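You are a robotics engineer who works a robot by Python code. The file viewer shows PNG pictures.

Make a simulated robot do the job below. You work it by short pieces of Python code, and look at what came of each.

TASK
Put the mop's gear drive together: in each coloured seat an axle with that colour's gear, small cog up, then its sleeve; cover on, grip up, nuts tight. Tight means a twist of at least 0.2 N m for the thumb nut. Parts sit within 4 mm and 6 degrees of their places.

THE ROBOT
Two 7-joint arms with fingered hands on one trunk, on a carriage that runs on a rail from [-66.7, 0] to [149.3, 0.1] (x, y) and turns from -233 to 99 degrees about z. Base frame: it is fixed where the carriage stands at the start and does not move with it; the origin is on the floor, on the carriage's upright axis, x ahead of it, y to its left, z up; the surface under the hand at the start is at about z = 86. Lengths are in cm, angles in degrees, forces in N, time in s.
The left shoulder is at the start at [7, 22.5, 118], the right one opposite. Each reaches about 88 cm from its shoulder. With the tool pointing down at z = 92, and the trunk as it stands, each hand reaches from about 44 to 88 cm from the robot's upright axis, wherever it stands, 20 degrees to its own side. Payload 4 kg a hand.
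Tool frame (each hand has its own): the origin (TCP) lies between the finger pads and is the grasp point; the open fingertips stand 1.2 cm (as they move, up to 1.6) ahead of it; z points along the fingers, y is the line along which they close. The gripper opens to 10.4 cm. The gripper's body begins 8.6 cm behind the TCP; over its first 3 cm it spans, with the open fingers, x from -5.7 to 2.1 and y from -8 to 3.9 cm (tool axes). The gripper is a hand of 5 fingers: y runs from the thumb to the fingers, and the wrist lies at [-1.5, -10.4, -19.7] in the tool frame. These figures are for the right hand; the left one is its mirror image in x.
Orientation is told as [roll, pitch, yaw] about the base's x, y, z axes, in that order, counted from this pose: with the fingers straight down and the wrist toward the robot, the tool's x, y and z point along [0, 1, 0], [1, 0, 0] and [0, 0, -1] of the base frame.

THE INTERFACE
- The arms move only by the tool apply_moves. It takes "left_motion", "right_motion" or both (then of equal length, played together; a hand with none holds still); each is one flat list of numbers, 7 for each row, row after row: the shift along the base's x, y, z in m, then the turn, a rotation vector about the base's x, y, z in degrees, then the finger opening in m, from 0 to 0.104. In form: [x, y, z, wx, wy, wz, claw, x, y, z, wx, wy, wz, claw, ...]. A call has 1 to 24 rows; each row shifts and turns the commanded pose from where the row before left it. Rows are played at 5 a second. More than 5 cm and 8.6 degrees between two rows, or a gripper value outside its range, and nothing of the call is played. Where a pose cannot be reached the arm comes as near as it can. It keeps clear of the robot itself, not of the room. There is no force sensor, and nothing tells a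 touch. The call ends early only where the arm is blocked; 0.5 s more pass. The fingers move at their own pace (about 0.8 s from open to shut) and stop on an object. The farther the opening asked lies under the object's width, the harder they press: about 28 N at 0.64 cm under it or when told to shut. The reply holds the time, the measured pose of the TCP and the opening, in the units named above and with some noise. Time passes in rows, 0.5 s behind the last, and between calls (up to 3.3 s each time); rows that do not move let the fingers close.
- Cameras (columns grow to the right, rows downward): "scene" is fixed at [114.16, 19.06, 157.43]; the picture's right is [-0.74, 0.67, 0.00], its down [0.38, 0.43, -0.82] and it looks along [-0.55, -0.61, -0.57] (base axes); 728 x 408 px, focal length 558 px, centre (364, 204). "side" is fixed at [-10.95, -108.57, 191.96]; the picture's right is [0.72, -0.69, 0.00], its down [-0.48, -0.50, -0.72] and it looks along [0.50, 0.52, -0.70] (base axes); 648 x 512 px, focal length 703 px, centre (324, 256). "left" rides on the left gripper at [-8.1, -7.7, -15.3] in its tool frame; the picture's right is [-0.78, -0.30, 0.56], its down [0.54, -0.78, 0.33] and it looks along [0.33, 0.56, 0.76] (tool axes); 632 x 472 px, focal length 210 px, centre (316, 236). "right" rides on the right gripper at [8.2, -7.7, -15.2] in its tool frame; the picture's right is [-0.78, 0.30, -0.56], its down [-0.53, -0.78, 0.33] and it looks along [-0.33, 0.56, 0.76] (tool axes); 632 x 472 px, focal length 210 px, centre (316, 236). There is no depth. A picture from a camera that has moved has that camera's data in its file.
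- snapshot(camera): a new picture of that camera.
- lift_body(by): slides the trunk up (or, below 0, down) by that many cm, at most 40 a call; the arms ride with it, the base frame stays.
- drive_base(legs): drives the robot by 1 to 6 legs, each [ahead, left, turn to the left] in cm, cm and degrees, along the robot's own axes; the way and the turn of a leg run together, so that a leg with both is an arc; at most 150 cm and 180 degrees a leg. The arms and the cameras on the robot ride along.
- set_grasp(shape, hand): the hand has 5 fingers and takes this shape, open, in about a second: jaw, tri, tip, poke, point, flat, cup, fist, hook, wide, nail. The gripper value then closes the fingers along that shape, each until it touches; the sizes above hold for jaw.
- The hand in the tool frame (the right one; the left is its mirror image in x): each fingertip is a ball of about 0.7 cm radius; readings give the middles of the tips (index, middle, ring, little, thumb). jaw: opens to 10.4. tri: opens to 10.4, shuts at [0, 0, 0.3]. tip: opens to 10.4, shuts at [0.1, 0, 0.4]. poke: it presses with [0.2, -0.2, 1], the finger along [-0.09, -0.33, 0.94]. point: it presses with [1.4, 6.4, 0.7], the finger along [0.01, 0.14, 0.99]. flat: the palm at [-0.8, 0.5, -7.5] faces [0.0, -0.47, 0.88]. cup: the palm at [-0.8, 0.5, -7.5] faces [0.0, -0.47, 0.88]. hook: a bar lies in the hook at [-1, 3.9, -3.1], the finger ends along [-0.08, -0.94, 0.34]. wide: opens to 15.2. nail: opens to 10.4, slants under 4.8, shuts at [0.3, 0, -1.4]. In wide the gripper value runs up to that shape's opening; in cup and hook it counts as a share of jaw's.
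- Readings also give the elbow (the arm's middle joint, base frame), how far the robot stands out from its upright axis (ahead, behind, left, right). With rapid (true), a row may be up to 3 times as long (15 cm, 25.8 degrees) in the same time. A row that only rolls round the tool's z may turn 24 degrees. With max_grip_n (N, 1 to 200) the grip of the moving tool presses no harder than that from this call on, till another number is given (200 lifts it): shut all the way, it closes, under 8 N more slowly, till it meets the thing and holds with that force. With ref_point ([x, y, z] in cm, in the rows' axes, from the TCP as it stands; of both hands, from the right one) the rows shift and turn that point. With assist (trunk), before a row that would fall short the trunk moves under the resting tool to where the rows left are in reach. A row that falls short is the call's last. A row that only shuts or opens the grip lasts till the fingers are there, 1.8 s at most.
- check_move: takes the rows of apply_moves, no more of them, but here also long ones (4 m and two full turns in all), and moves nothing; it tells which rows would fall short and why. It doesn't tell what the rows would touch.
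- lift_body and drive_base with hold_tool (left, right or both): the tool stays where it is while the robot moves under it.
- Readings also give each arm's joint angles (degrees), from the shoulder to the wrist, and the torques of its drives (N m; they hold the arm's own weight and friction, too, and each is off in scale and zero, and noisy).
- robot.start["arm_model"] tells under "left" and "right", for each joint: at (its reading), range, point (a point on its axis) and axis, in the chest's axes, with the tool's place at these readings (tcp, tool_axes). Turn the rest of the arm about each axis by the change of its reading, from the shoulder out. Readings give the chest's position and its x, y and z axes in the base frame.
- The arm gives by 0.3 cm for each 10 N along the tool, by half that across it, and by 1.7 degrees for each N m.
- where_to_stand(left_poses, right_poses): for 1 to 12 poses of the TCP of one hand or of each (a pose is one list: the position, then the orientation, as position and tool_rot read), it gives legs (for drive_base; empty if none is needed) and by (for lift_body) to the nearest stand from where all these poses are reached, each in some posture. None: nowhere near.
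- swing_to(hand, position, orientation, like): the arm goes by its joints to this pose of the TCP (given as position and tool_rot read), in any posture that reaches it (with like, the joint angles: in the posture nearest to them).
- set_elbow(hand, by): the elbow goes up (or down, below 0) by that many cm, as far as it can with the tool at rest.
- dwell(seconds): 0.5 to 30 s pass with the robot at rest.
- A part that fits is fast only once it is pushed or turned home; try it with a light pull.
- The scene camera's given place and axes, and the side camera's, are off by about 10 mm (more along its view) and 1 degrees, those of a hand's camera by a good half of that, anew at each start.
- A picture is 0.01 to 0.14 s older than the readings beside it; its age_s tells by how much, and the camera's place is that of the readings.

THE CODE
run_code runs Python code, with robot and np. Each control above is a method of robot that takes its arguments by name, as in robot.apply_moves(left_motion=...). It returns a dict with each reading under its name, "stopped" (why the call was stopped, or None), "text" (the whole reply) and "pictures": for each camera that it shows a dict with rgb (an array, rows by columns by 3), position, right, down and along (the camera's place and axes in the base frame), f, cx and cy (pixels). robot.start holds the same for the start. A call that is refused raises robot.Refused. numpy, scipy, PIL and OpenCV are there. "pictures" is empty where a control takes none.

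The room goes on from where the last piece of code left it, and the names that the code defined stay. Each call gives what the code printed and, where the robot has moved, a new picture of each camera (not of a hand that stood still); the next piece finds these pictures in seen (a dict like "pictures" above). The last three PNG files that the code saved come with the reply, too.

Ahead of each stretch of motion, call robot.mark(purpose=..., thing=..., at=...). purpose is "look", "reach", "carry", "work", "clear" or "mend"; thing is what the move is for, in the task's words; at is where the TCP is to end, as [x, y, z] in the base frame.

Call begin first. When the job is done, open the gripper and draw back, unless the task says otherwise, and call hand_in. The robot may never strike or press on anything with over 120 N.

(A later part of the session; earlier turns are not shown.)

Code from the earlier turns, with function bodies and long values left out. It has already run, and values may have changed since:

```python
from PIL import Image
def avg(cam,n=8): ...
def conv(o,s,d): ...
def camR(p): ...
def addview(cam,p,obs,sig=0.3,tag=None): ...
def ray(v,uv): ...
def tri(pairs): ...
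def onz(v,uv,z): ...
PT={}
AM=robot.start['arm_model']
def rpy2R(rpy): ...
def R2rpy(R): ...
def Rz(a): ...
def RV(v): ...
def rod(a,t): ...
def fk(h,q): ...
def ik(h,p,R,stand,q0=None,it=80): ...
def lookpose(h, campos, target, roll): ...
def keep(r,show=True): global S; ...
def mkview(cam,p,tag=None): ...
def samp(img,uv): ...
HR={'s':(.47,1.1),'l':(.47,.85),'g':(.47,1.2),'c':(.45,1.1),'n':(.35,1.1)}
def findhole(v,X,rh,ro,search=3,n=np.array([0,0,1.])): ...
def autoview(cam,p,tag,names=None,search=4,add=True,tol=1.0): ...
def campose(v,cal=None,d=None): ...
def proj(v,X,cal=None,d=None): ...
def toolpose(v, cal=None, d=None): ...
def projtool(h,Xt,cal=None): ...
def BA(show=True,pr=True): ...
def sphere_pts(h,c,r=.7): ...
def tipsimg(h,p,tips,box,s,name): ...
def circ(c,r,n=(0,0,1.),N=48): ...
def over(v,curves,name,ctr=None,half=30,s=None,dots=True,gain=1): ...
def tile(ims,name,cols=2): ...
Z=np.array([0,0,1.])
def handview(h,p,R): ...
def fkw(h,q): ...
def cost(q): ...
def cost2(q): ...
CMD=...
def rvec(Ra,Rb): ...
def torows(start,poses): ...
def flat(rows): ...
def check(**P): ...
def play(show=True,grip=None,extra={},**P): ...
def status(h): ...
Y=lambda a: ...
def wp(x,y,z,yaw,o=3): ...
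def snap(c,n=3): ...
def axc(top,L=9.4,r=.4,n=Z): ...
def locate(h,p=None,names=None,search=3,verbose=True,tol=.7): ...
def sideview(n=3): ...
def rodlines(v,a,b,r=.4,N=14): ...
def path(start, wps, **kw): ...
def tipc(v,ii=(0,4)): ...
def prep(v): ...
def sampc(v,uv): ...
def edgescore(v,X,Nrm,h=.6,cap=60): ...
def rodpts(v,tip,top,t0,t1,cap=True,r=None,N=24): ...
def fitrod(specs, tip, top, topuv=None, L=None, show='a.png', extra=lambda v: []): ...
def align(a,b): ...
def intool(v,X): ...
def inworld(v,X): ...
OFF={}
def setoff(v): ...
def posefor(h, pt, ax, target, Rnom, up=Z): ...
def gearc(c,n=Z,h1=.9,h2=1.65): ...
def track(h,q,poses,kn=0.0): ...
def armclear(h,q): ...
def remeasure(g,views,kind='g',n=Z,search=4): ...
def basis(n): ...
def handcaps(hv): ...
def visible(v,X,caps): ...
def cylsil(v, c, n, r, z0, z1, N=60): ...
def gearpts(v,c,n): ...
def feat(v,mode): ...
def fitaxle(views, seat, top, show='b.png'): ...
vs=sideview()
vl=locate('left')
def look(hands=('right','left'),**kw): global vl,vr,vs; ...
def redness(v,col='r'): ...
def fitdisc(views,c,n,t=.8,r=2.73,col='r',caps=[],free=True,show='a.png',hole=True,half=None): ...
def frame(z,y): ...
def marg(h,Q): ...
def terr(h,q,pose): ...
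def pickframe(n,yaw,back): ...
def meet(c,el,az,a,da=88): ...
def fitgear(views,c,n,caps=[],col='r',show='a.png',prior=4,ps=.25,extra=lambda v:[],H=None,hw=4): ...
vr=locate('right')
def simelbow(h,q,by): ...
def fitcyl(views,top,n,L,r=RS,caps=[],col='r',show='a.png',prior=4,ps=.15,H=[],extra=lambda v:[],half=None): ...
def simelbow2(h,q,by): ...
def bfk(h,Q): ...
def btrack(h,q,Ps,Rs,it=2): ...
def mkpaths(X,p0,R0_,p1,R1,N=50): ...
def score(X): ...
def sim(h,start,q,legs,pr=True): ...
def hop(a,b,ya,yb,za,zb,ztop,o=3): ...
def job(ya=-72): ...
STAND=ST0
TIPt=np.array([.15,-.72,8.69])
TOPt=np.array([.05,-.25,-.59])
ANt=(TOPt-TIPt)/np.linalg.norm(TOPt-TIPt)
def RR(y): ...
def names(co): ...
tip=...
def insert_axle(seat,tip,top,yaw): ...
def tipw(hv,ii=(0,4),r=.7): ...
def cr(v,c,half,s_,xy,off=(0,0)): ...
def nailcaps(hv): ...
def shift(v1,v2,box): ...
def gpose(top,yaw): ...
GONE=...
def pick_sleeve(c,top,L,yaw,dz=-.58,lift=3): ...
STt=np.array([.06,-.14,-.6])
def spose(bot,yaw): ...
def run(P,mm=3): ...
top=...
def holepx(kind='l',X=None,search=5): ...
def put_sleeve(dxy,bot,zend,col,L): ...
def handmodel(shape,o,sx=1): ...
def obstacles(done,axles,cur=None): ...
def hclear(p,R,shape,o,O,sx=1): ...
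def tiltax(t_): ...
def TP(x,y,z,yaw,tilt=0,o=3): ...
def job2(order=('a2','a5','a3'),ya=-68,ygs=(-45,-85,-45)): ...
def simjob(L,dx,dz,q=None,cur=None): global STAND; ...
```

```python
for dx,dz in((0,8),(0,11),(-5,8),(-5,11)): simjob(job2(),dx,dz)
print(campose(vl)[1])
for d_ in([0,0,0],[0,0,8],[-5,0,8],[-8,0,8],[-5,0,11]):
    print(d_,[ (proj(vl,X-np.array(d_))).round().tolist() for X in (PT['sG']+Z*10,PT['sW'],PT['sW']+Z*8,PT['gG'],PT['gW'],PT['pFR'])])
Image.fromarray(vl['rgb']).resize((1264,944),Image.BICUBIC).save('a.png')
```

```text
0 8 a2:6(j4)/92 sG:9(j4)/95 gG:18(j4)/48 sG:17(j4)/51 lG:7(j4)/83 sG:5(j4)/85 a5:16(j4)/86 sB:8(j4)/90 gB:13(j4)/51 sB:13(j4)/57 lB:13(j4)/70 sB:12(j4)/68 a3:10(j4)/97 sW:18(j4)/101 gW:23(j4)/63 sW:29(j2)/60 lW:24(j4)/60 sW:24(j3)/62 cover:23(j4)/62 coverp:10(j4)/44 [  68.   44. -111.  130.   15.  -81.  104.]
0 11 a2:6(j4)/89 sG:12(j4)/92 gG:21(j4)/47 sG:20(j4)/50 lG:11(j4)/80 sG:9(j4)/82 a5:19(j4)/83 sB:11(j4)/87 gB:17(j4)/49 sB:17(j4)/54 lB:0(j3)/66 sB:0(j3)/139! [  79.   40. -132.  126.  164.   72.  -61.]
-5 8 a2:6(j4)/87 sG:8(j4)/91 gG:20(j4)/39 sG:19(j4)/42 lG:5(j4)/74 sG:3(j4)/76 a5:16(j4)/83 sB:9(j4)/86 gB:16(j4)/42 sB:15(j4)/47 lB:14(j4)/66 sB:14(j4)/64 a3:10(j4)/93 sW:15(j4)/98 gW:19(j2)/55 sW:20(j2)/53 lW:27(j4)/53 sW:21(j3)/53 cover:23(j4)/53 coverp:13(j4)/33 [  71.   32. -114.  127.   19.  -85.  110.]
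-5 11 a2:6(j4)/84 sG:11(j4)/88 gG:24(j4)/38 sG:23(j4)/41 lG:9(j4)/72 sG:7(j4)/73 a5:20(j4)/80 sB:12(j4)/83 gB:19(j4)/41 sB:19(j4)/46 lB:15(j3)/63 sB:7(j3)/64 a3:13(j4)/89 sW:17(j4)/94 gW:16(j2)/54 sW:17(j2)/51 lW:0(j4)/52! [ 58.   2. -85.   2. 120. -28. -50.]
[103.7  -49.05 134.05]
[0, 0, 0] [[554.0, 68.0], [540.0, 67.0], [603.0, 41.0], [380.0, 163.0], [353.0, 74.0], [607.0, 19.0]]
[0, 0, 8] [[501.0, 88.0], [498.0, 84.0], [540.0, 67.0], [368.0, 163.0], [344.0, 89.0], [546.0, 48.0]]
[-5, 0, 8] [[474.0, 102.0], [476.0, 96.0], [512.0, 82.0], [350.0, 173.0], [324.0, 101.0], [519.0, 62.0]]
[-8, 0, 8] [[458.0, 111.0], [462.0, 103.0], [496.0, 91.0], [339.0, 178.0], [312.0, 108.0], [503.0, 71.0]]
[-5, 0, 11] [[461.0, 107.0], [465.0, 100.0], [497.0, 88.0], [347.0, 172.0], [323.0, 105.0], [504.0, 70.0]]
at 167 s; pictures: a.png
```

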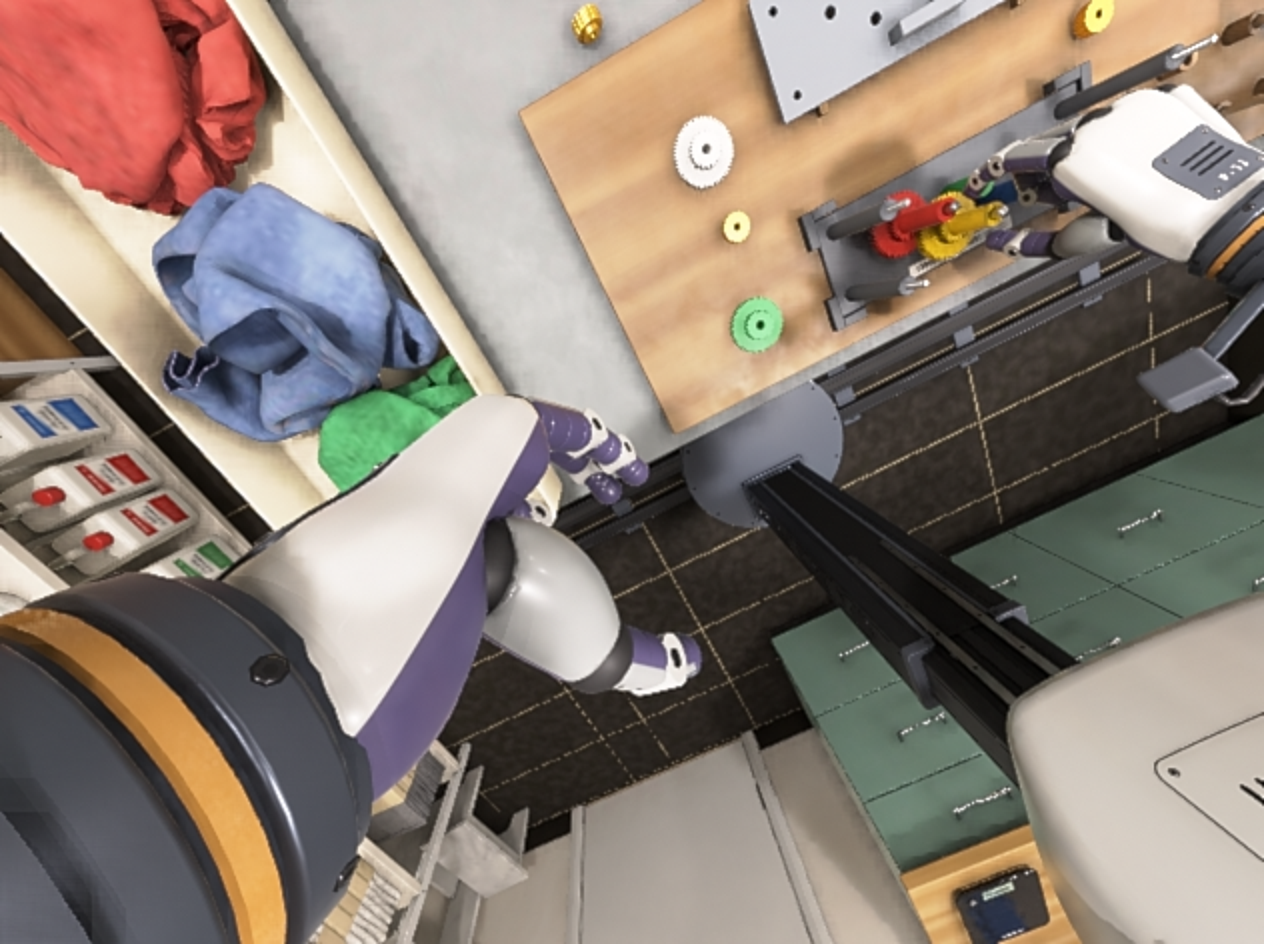

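```python
robot.mark(purpose='clear',thing='yellow sleeve',at=[69.8,-42.5,103])
z0_=S['chest position'][2]
r=keep(robot.lift_body(by=7),False);print(r['stopped'],r['chest position'],z0_)
for h in CMD: CMD[h][0]=CMD[h][0]+Z*7
STAND=[STAND[0],STAND[1],STAND[2]+7]
status('right');status('left')
print(fkw('right',S['right_joint angles'])[0])
look()
for order in(('a2','a5','a3'),('a5','a2','a3')):
  for ya in(-60,-70,-80):
    L=job2(order,ya);L[0][1][0]=TP(69,-42.5,102.9,-78);simjob(L,0,0)
```

```text
None [78.45, 0.15, 136.71] 129.68
t 168.3 right pos [ 69.85 -42.55 102.82] err [ 0.05 -0.05 -0.12] rot [0.3, 0.0, -77.8] rerr [ 0.34 -0.23  0.2 ] open 3.33 
  tips [[0.01, 2.39, 0.46], [-0.88, -0.4, -4.74], [-2.49, -0.66, -5.57], [-3.61, -0.81, -6.26], [-0.01, -2.35, 0.37]] 
  q [64.3, 43.2, -93.5, 131.2, 25.3, -79.6, 82.0] tau [14.34, 2.38, 5.66, 2.87, -0.3, -0.03, 0.1]
t 168.3 left pos [106.5  -40.05 124.57] err [ 0.06  0.01 -0.  ] rot [-20.4, 53.2, -94.3] rerr [-0.04  0.09  0.2 ] open 7.35 
  tips [[-0.92, 4.26, 0.43], [0.88, 4.38, 0.45], [2.46, -0.74, -5.55], [3.74, -0.82, -6.18], [-0.03, -4.46, 0.27]] 
  q [82.9, 65.0, -69.1, 102.6, -67.5, 106.9, -126.7] tau [12.96, 0.42, 8.7, -1.44, 0.56, 0.26, 0.04]
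[ 69.93 -42.55 103.1 ]
right kept ['cA', 'cB', 'cR', 'cY', 'gG', 'gW', 'lG', 'n1'] rms 0.15 d [-0.01 -0.07 -0.02  0.11  0.04  0.06]
  tool [ 69.82 -42.48 102.79] [  0.12   0.01 -77.85] off [ 0.03  0.01 -0.15] [ 0.32 -0.06  0.15]
left kept ['cA', 'cB', 'cBl', 'cG', 'cR', 'cY', 'gG', 'gW', 'n1', 'n2', 'sB', 'sG'] rms 0.21 d [-0.04 -0.15  0.08  0.   -0.1  -0.07]
  tool [106.52 -40.   124.49] [-20.14  53.38 -94.28] off [ 0.08  0.07 -0.08] [ 0.13 -0.08  0.01]
0 0 a2:9(j4)/93 sG:9(j4)/96 gG:17(j4)/49 sG:16(j4)/52 lG:7(j4)/85 sG:5(j4)/87 a5:15(j4)/87 sB:7(j4)/90 gB:12(j4)/51 sB:12(j4)/57 lB:12(j4)/70 sB:9(j3)/66 a3:7(j3)/99 sW:9(j3)/103 gW:22(j3)/62 sW:28(j2)/60 lW:19(j4)/60 sW:14(j3)/61 cover:18(j3)/61 coverp:9(j4)/43 [  73.   42. -116.  132.   17.  -80.  107.]
0 0 a2:8(j4)/93 sG:8(j4)/96 gG:17(j4)/49 sG:16(j4)/52 lG:6(j4)/84 sG:3(j4)/85 a5:15(j4)/87 sB:7(j4)/90 gB:12(j4)/51 sB:12(j4)/57 lB:12(j4)/71 sB:11(j4)/69 a3:9(j4)/98 sW:17(j4)/102 gW:22(j4)/64 sW:30(j2)/61 lW:30(j4)/61 sW:23(j4)/63 cover:22(j4)/63 coverp:9(j4)/45 [  67.   44. -110.  132.   16.  -82.  102.]
0 0 a2:8(j4)/92 sG:8(j4)/96 gG:17(j4)/49 sG:16(j4)/52 lG:4(j4)/82 sG:2(j4)/83 a5:15(j4)/87 sB:7(j4)/90 gB:12(j4)/51 sB:12(j4)/57 lB:12(j4)/71 sB:11(j4)/70 a3:9(j4)/97 sW:16(j4)/101 gW:22(j4)/65 sW:31(j2)/62 lW:36(j4)/62 sW:23(j4)/65 cover:22(j4)/65 coverp:9(j4)/46 [ 57.  46. -98. 132.  14. -84.  94.]
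0 0 a5:11(j4)/87 sG:12(j4)/89 gG:17(j4)/48 sG:16(j4)/51 lG:7(j4)/85 sG:5(j4)/87 a2:13(j4)/93 sB:5(j4)/96 gB:12(j4)/51 sB:12(j4)/57 lB:12(j4)/70 sB:6(j3)/66 a3:5(j3)/99 sW:7(j3)/103 gW:21(j3)/61 sW:28(j2)/60 lW:19(j4)/60 sW:12(j3)/60 cover:17(j3)/60 coverp:9(j4)/43 [  74.   42. -117.  132.   17.  -80.  108.]
0 0 a5:11(j4)/87 sG:11(j4)/90 gG:17(j4)/49 sG:16(j4)/52 lG:6(j4)/84 sG:3(j4)/85 a2:12(j4)/93 sB:5(j4)/96 gB:12(j4)/51 sB:12(j4)/57 lB:12(j4)/71 sB:11(j4)/69 a3:9(j4)/98 sW:17(j4)/102 gW:22(j4)/64 sW:30(j2)/61 lW:30(j4)/61 sW:23(j4)/63 cover:22(j4)/63 coverp:9(j4)/45 [  68.   44. -110.  132.   16.  -82.  103.]
0 0 a5:11(j4)/87 sG:11(j4)/90 gG:17(j4)/49 sG:16(j4)/52 lG:4(j4)/82 sG:2(j4)/83 a2:11(j4)/92 sB:5(j4)/96 gB:12(j4)/51 sB:12(j4)/57 lB:12(j4)/71 sB:11(j4)/70 a3:9(j4)/97 sW:16(j4)/101 gW:22(j4)/65 sW:31(j2)/62 lW:36(j4)/62 sW:23(j4)/65 cover:22(j4)/65 coverp:9(j4)/46 [ 57.  46. -99. 132.  14. -84.  95.]
at 168 s; pictures: scene, right, left, side
```

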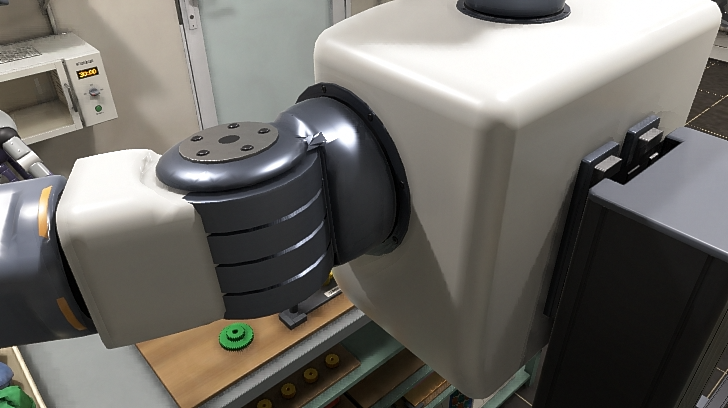

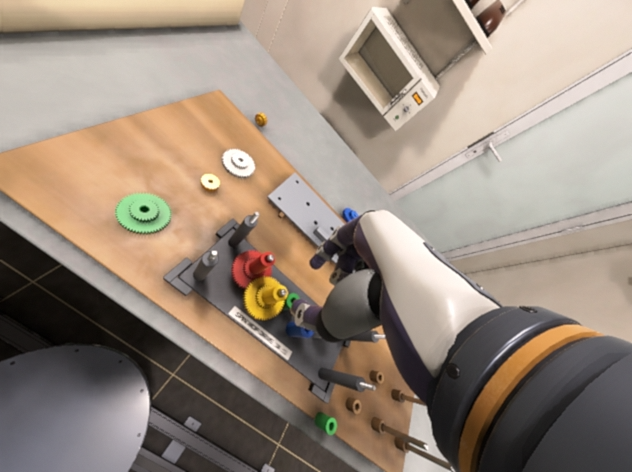

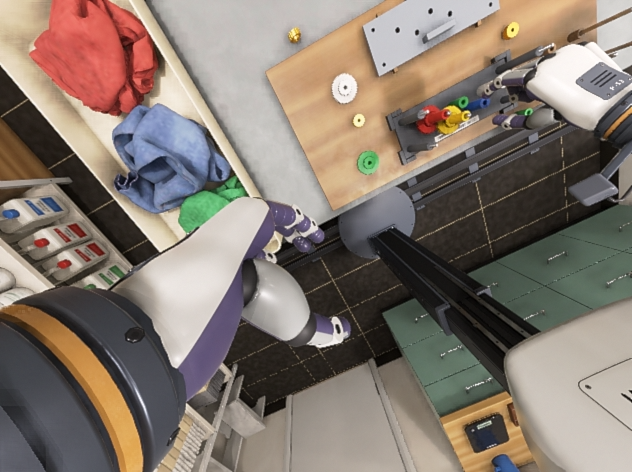

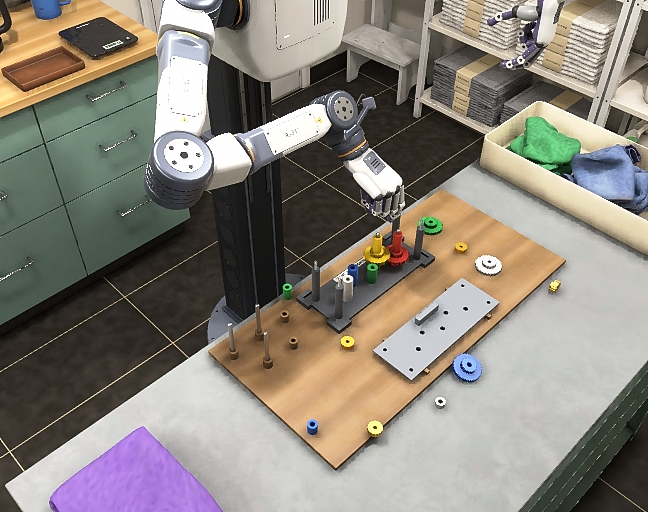

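```python
def inview(v,X,m=30):
    u=proj(v,X);return m<u[0]<v['rgb'].shape[1]-m and m<u[1]<v['rgb'].shape[0]-m
def fetch_axle(name,col,yaw,pre):
    global TIPt,TOPt,ANt
    a=PT[name].copy();a[2]=96.35;ATt=np.array([.1,-.08,-.6]);ANt=np.array([-.008,.055,-1.]);ANt/=np.linalg.norm(ANt)
    OFF['right']=(np.array([0,-.07,-.08]),np.eye(3))
    pg,Rg=posefor('right',ATt,ANt,a,Y(yaw))
    robot.mark(purpose='reach',thing='axle for the %s seat'%col,at=list(pg))
    P=path(CMD['right'],pre+[(np.array([pg[0]+2,pg[1],101.5]),Rg,2.6),(pg+Z*3.2,Rg,2.6)],vmax=4)
    if not run(P): return False
    look();V=[v for v in(vr,vl,vs) if inview(v,a)]
    at=fitaxle(V,np.array([a[0],a[1],89.]),a,show='b.png')
    if np.linalg.norm((at-a)[:2])>.22: print('axle off');return False
    a[:2]=(a[:2]+at[:2])/2;setoff(vr);OFF['right']=(OFF['right'][0]*[1,1,0]+[0,0,-.08],np.eye(3))
    pg,Rg=posefor('right',ATt,ANt,a,Y(yaw))
    play(right=path(CMD['right'],[(pg,Rg,None)],vmax=1.2),show=False);play(right=[(pg,Rg,0)],grip=7,show=False)
    s_=PT['s'+col[0].upper()];robot.mark(purpose='carry',thing='axle for the %s seat'%col,at=[s_[0],s_[1],96.5])
    play(right=path(CMD['right'],[(pg+Z*3.5,Rg,None)],vmax=1.2));look()
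    tip,top=fitrod([(vr,0,5,True,1),(vs,0,5,True,.7)],inworld(vr,ATt-ANt*9.3),inworld(vr,ATt+[-.05,-.12,0]),L=9.3)
    TIPt,TOPt=intool(vr,tip),intool(vr,top);print(TIPt,TOPt);return True
fetch_axle('a2','green',-73,[wp(58,-43,102,-76,2.6)])
```

```text
10 [  61.   94. -101.  123.   31.  -21.   49.] marg 10.9 j2 94 clear 13.4 every row is in reach
t 170.8 right pos [ 40.33 -39.42  99.1 ] err [-0.01  0.07  0.06] rot [-0.2, -3.3, -73.2] rerr [-0.07 -0.29 -0.2 ] open 2.53 
  tips [[-0.08, 2.03, 0.44], [-0.91, -0.42, -4.79], [-2.47, -0.84, -5.45], [-3.61, -0.81, -6.26], [-0.11, -2.1, 0.24]] 
  q [56.4, 93.8, -97.1, 122.6, 29.7, -20.8, 50.4] tau [5.85, 9.25, 5.2, 1.7, 0.04, 0.35, 0.15]
right kept ['cA', 'cB', 'cBl', 'cC', 'cD', 'cG', 'cR', 'cW', 'lG', 'lW', 'n2', 'sB', 'sG', 'sW'] rms 0.10 d [-0.15  0.01 -0.03  0.05  0.06  0.05]
  tool [ 40.34 -39.42  98.9 ] [ -0.34  -3.35 -73.19] off [ 0.    0.06 -0.13] [-0.15 -0.17 -0.2 ]
left kept ['cA', 'cB', 'cBl', 'cG', 'cR', 'cY', 'gG', 'gW', 'lG', 'n1', 'n2', 'sB', 'sG', 'sW'] rms 0.12 d [-0.01 -0.23 -0.09  0.02 -0.04  0.03]
  tool [106.49 -39.95 124.63] [-20.09  53.35 -94.16] off [0.04 0.11 0.06] [ 0.1  -0.11  0.09]
axle top [ 40.39 -39.37  96.29] from seat [-0.01  0.05  7.29]
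t 174.4 right pos [ 40.29 -39.58  99.34] err [-0.04  0.01  0.  ] rot [-0.2, -3.3, -73.2] rerr [-0.07 -0.29 -0.2 ] open 0.48 
  tips [[0.16, 0.59, 0.4], [-0.86, -0.22, -5.87], [-2.51, -0.48, -6.46], [-3.65, -0.58, -6.93], [-0.03, -1.2, 0.27]] 
  q [55.8, 93.9, -95.7, 122.8, 31.3, -21.2, 49.2] tau [5.93, 9.21, 5.45, 1.01, 0.11, 0.39, 0.08]
right kept ['cA', 'cB', 'cBl', 'cC', 'cD', 'cG', 'cR', 'cW', 'lG', 'lW', 'n2', 'n3', 'sB', 'sG', 'sW'] rms 0.18 d [-0.07  0.06  0.02  0.13  0.08  0.05]
  tool [ 40.35 -39.55  99.32] [ -0.38  -3.27 -73.24] off [ 0.02  0.04 -0.02] [-0.09 -0.11 -0.25]
left kept ['cA', 'cB', 'cBl', 'cG', 'cR', 'cY', 'gG', 'gW', 'lG', 'n1', 'n2', 'sB', 'sG', 'sW'] rms 0.12 d [-0.02 -0.21 -0.07  0.03 -0.03  0.05]
  tool [106.5  -39.95 124.62] [-20.14  53.35 -94.22] off [0.06 0.11 0.05] [ 0.1  -0.08  0.07]
tip [ 40.42 -39.25  90.54] top [ 40.23 -39.34  99.84] L 9.31 lean deg [-1.16 -0.59] score -92.8
[ 0.21 -0.77  8.75] [-0.06 -0.2  -0.54]
at 174 s; pictures: scene, right, side, b.png, a.png
```

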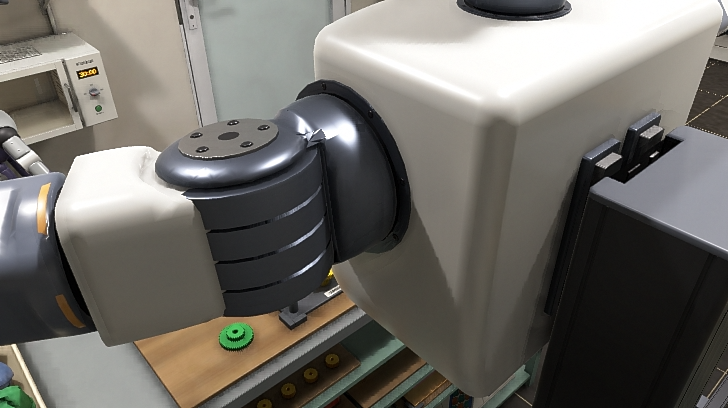

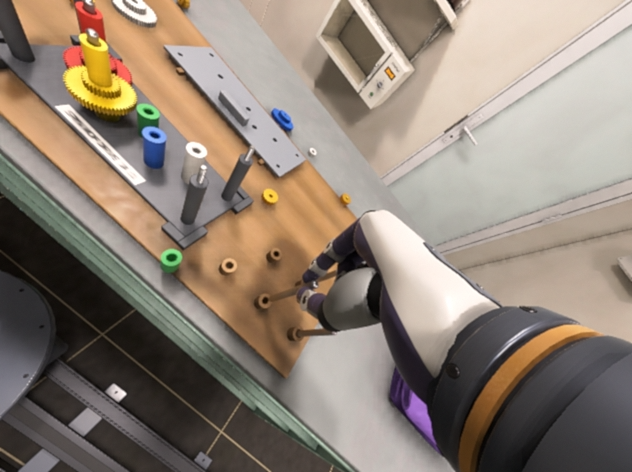

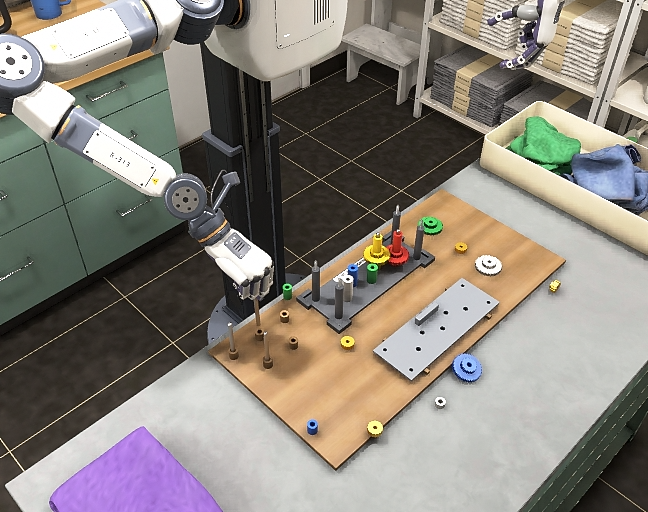

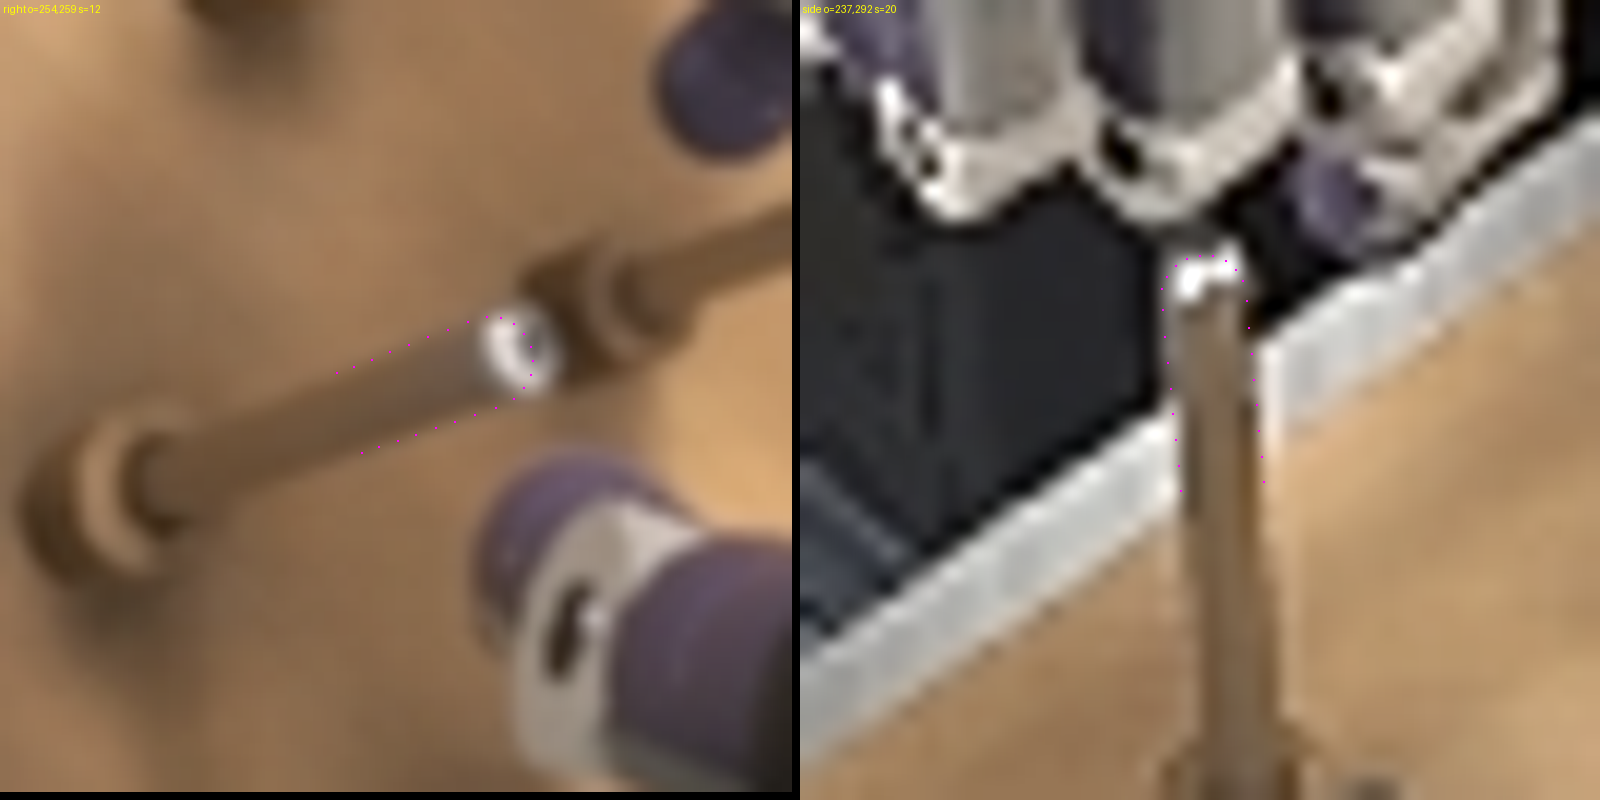

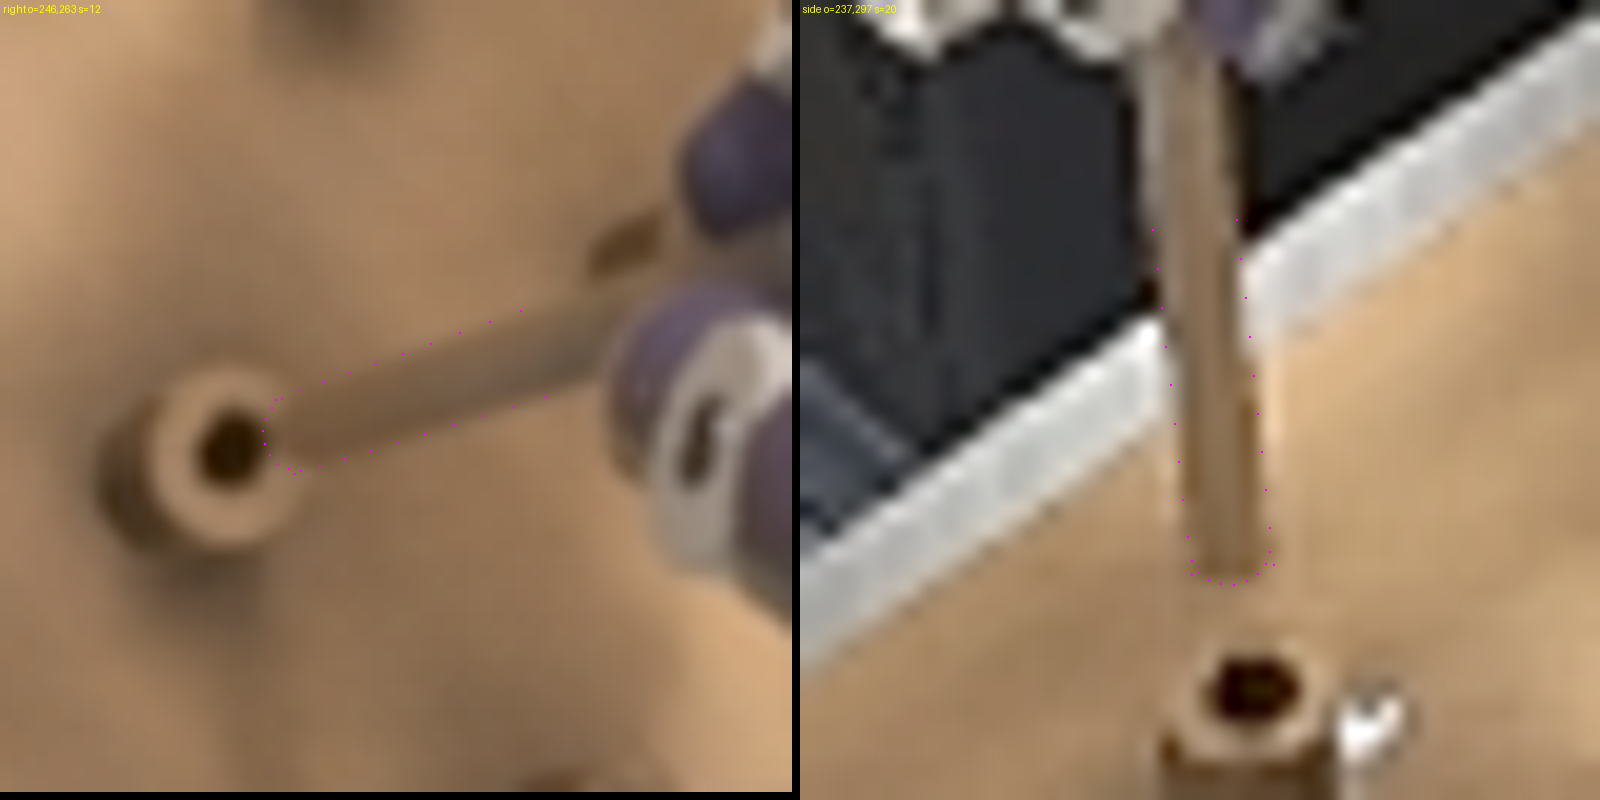

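```python
def apose(tipw_,yaw): return posefor('right',TIPt,ANt,tipw_,Y(yaw))
def carry_axle(c,yaw,via):
    global ANt,tip,top,TIPt,TOPt
    TIPt=(TIPt+np.array([.13,-.7,8.69]))/2;TOPt=np.array([0,-.22,-.58]);ANt=(TOPt-TIPt)/np.linalg.norm(TOPt-TIPt)
    OFF['right']=(np.array([.08,-.02,-.12]),np.eye(3));s_=PT['s'+c]
    P=path(CMD['right'],[(*apose(w[:3],w[3]),None) for w in via]+[(*apose([s_[0]-.6,s_[1],max(96.3,s_[2]+3.3)],yaw),None),(*apose(s_+Z*1.3,yaw),None)],vmax=3.4)
    T_=np.array([p[0]+p[1]@TIPt for p in P]);print(T_.round(1).tolist())
    if not run(P): return
    GONE.add('s'+c);look()
    tip,top=fitrod([(vr,0,5,True,1),(vl,0,5,True,.8),(vs,0,5,True,.5)],inworld(vr,TIPt),inworld(vr,TOPt),L=9.3)
    print(intool(vr,tip),intool(vr,top),'tip-seat',tip-s_)
carry_axle('G',-75,[(42,-40.5,94,-73),(50,-43.3,96.5,-73)])
```

```text
[[40.8, -39.6, 91.5], [41.9, -40.3, 93.5], [44.3, -41.3, 94.9], [47.2, -42.3, 95.8], [50.1, -43.1, 96.4], [53.2, -43.5, 96.6], [56.3, -43.7, 96.5], [59.5, -43.9, 96.5], [62.6, -44.2, 96.5], [65.3, -44.4, 96.0], [66.1, -44.4, 94.0], [66.2, -44.4, 93.1]]
12 [ 58.  50. -89. 130.  21. -71.  73.] marg 9.4 j2 94 clear 14.4 every row is in reach
t 177.3 right pos [ 66.31 -44.52 101.91] err [0.04 0.1  0.06] rot [-0.9, -3.0, -74.9] rerr [ 0.21 -0.11  0.08] open 0.24 
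  tips [[0.16, 0.59, 0.4], [-0.87, -0.22, -5.86], [-2.56, -0.45, -6.62], [-3.7, -0.46, -7.03], [-0.03, -1.2, 0.27]] 
  q [62.1, 50.5, -93.2, 129.6, 21.2, -70.2, 75.9] tau [13.26, 2.23, 5.71, 2.83, -0.43, 0.08, 0.14]
right kept ['cA', 'cB', 'cG', 'cR', 'cY', 'gG', 'gW', 'lG', 'n1', 'sB'] rms 0.17 d [-0.05 -0.07 -0.02 -0.04  0.14 -0.12]
  tool [ 66.26 -44.52 101.71] [ -1.2   -2.99 -74.96] off [-0.01  0.1  -0.14] [0.14 0.18 0.01]
left kept ['cA', 'cB', 'cBl', 'cG', 'cR', 'cY', 'gG', 'gW', 'lG', 'n1', 'n2', 'sB'] rms 0.14 d [-0.01 -0.2  -0.02  0.08 -0.05  0.07]
  tool [106.49 -39.95 124.56] [-20.16  53.29 -94.26] off [ 0.05  0.11 -0.01] [ 0.04 -0.07  0.04]
tip [ 66.31 -44.69  93.05] top [ 66.19 -44.22 102.33] L 9.29 lean deg [-0.74  2.85] score -121.9
[ 0.18 -0.28  8.65] [-0.01 -0.27 -0.64] tip-seat [ 0.01 -0.29  1.38]
at 177 s; pictures: scene, right, side, a.png
```

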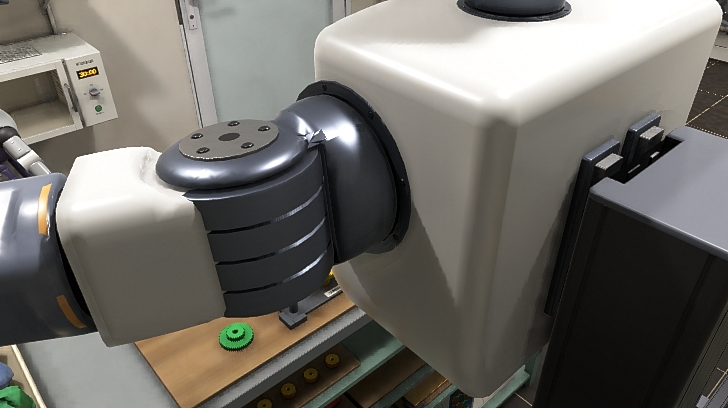

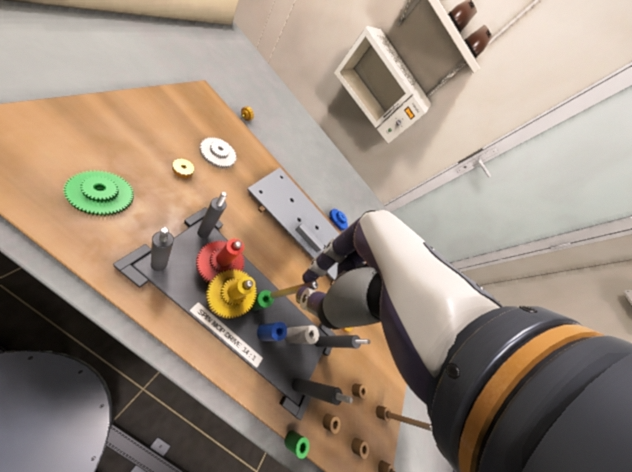

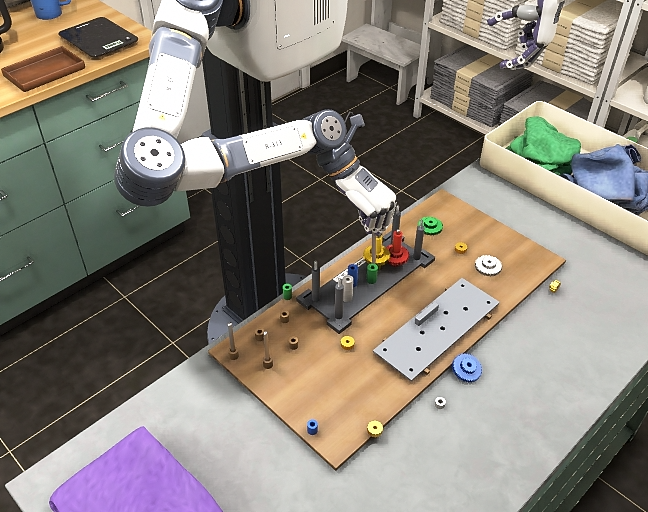

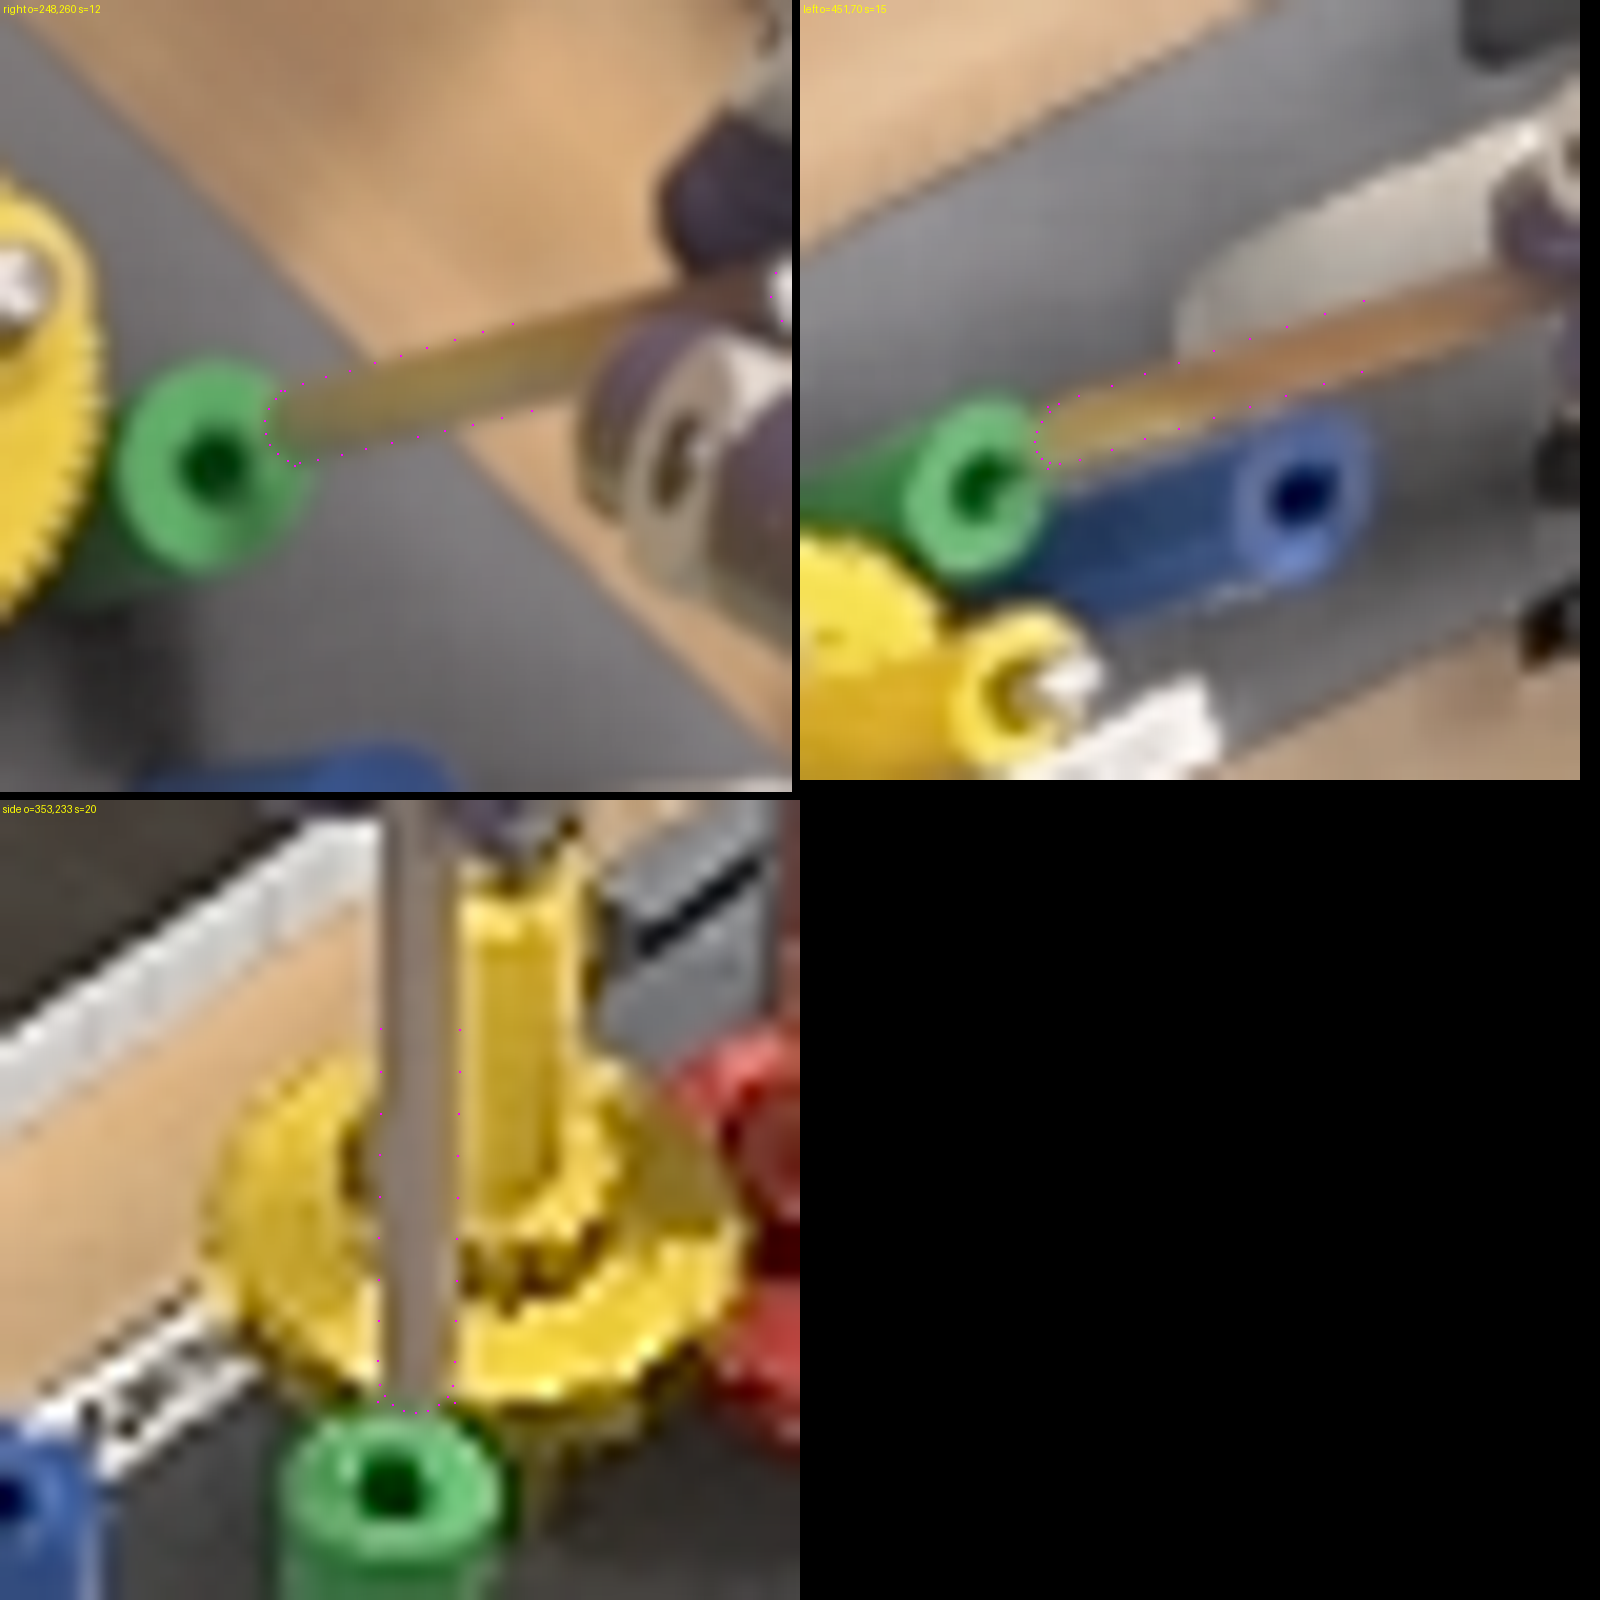

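```python
s=PT['sG'];setoff(vr);TIPt,TOPt=intool(vr,tip),intool(vr,top);ANt=(TOPt-TIPt)/np.linalg.norm(TOPt-TIPt)
pa,Ra=apose(s+Z*.55,-75)
play(right=path(CMD['right'],[(pa,Ra,None)],vmax=.6,acc=.6,wmax=2))
look()
tip,top=fitrod([(vr,0,5,True,1),(vl,0,5,True,.8),(vs,0,5,True,.5)],inworld(vr,TIPt),inworld(vr,TOPt),L=9.3)
print(intool(vr,tip),intool(vr,top),'tip-seat',tip-s)
```

```text
t 178.3 right pos [ 66.44 -44.78 101.01] err [ 0.06 -0.01 -0.01] rot [-0.8, -0.5, -74.8] rerr [-0.2  -0.3   0.22] open 0.28 
  tips [[0.01, 0.54, 0.4], [-0.87, -0.22, -5.86], [-2.56, -0.45, -6.62], [-3.7, -0.46, -7.03], [0.03, -1.19, 0.22]] 
  q [62.6, 49.3, -93.1, 127.5, 24.6, -70.0, 74.4] tau [14.21, 2.83, 5.73, 2.54, -0.36, 0.13, 0.12]
right kept ['cA', 'cB', 'cG', 'cR', 'cY', 'gG', 'gW', 'lG', 'n1', 'sB'] rms 0.18 d [-0.11 -0.   -0.04  0.06  0.12 -0.02]
  tool [ 66.41 -44.71 100.96] [ -1.09  -0.37 -74.88] off [ 0.03  0.05 -0.06] [-0.15  0.01  0.14]
left kept ['cA', 'cB', 'cBl', 'cG', 'cR', 'cY', 'gG', 'gW', 'lG', 'n1', 'n2', 'sB'] rms 0.19 d [-0.02 -0.2  -0.02  0.07 -0.04  0.05]
  tool [106.5  -39.95 124.57] [-20.13  53.32 -94.21] off [0.05 0.11 0.  ] [ 0.06 -0.08  0.07]
tip [ 66.34 -44.46  92.19] top [ 66.35 -44.46 101.5 ] L 9.31 lean deg [0.07 0.03] score -124.1
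[ 0.17 -0.32  8.77] [ 0.01 -0.26 -0.54] tip-seat [ 0.04 -0.07  0.51]
at 178 s; pictures: scene, right, side, a.png
```

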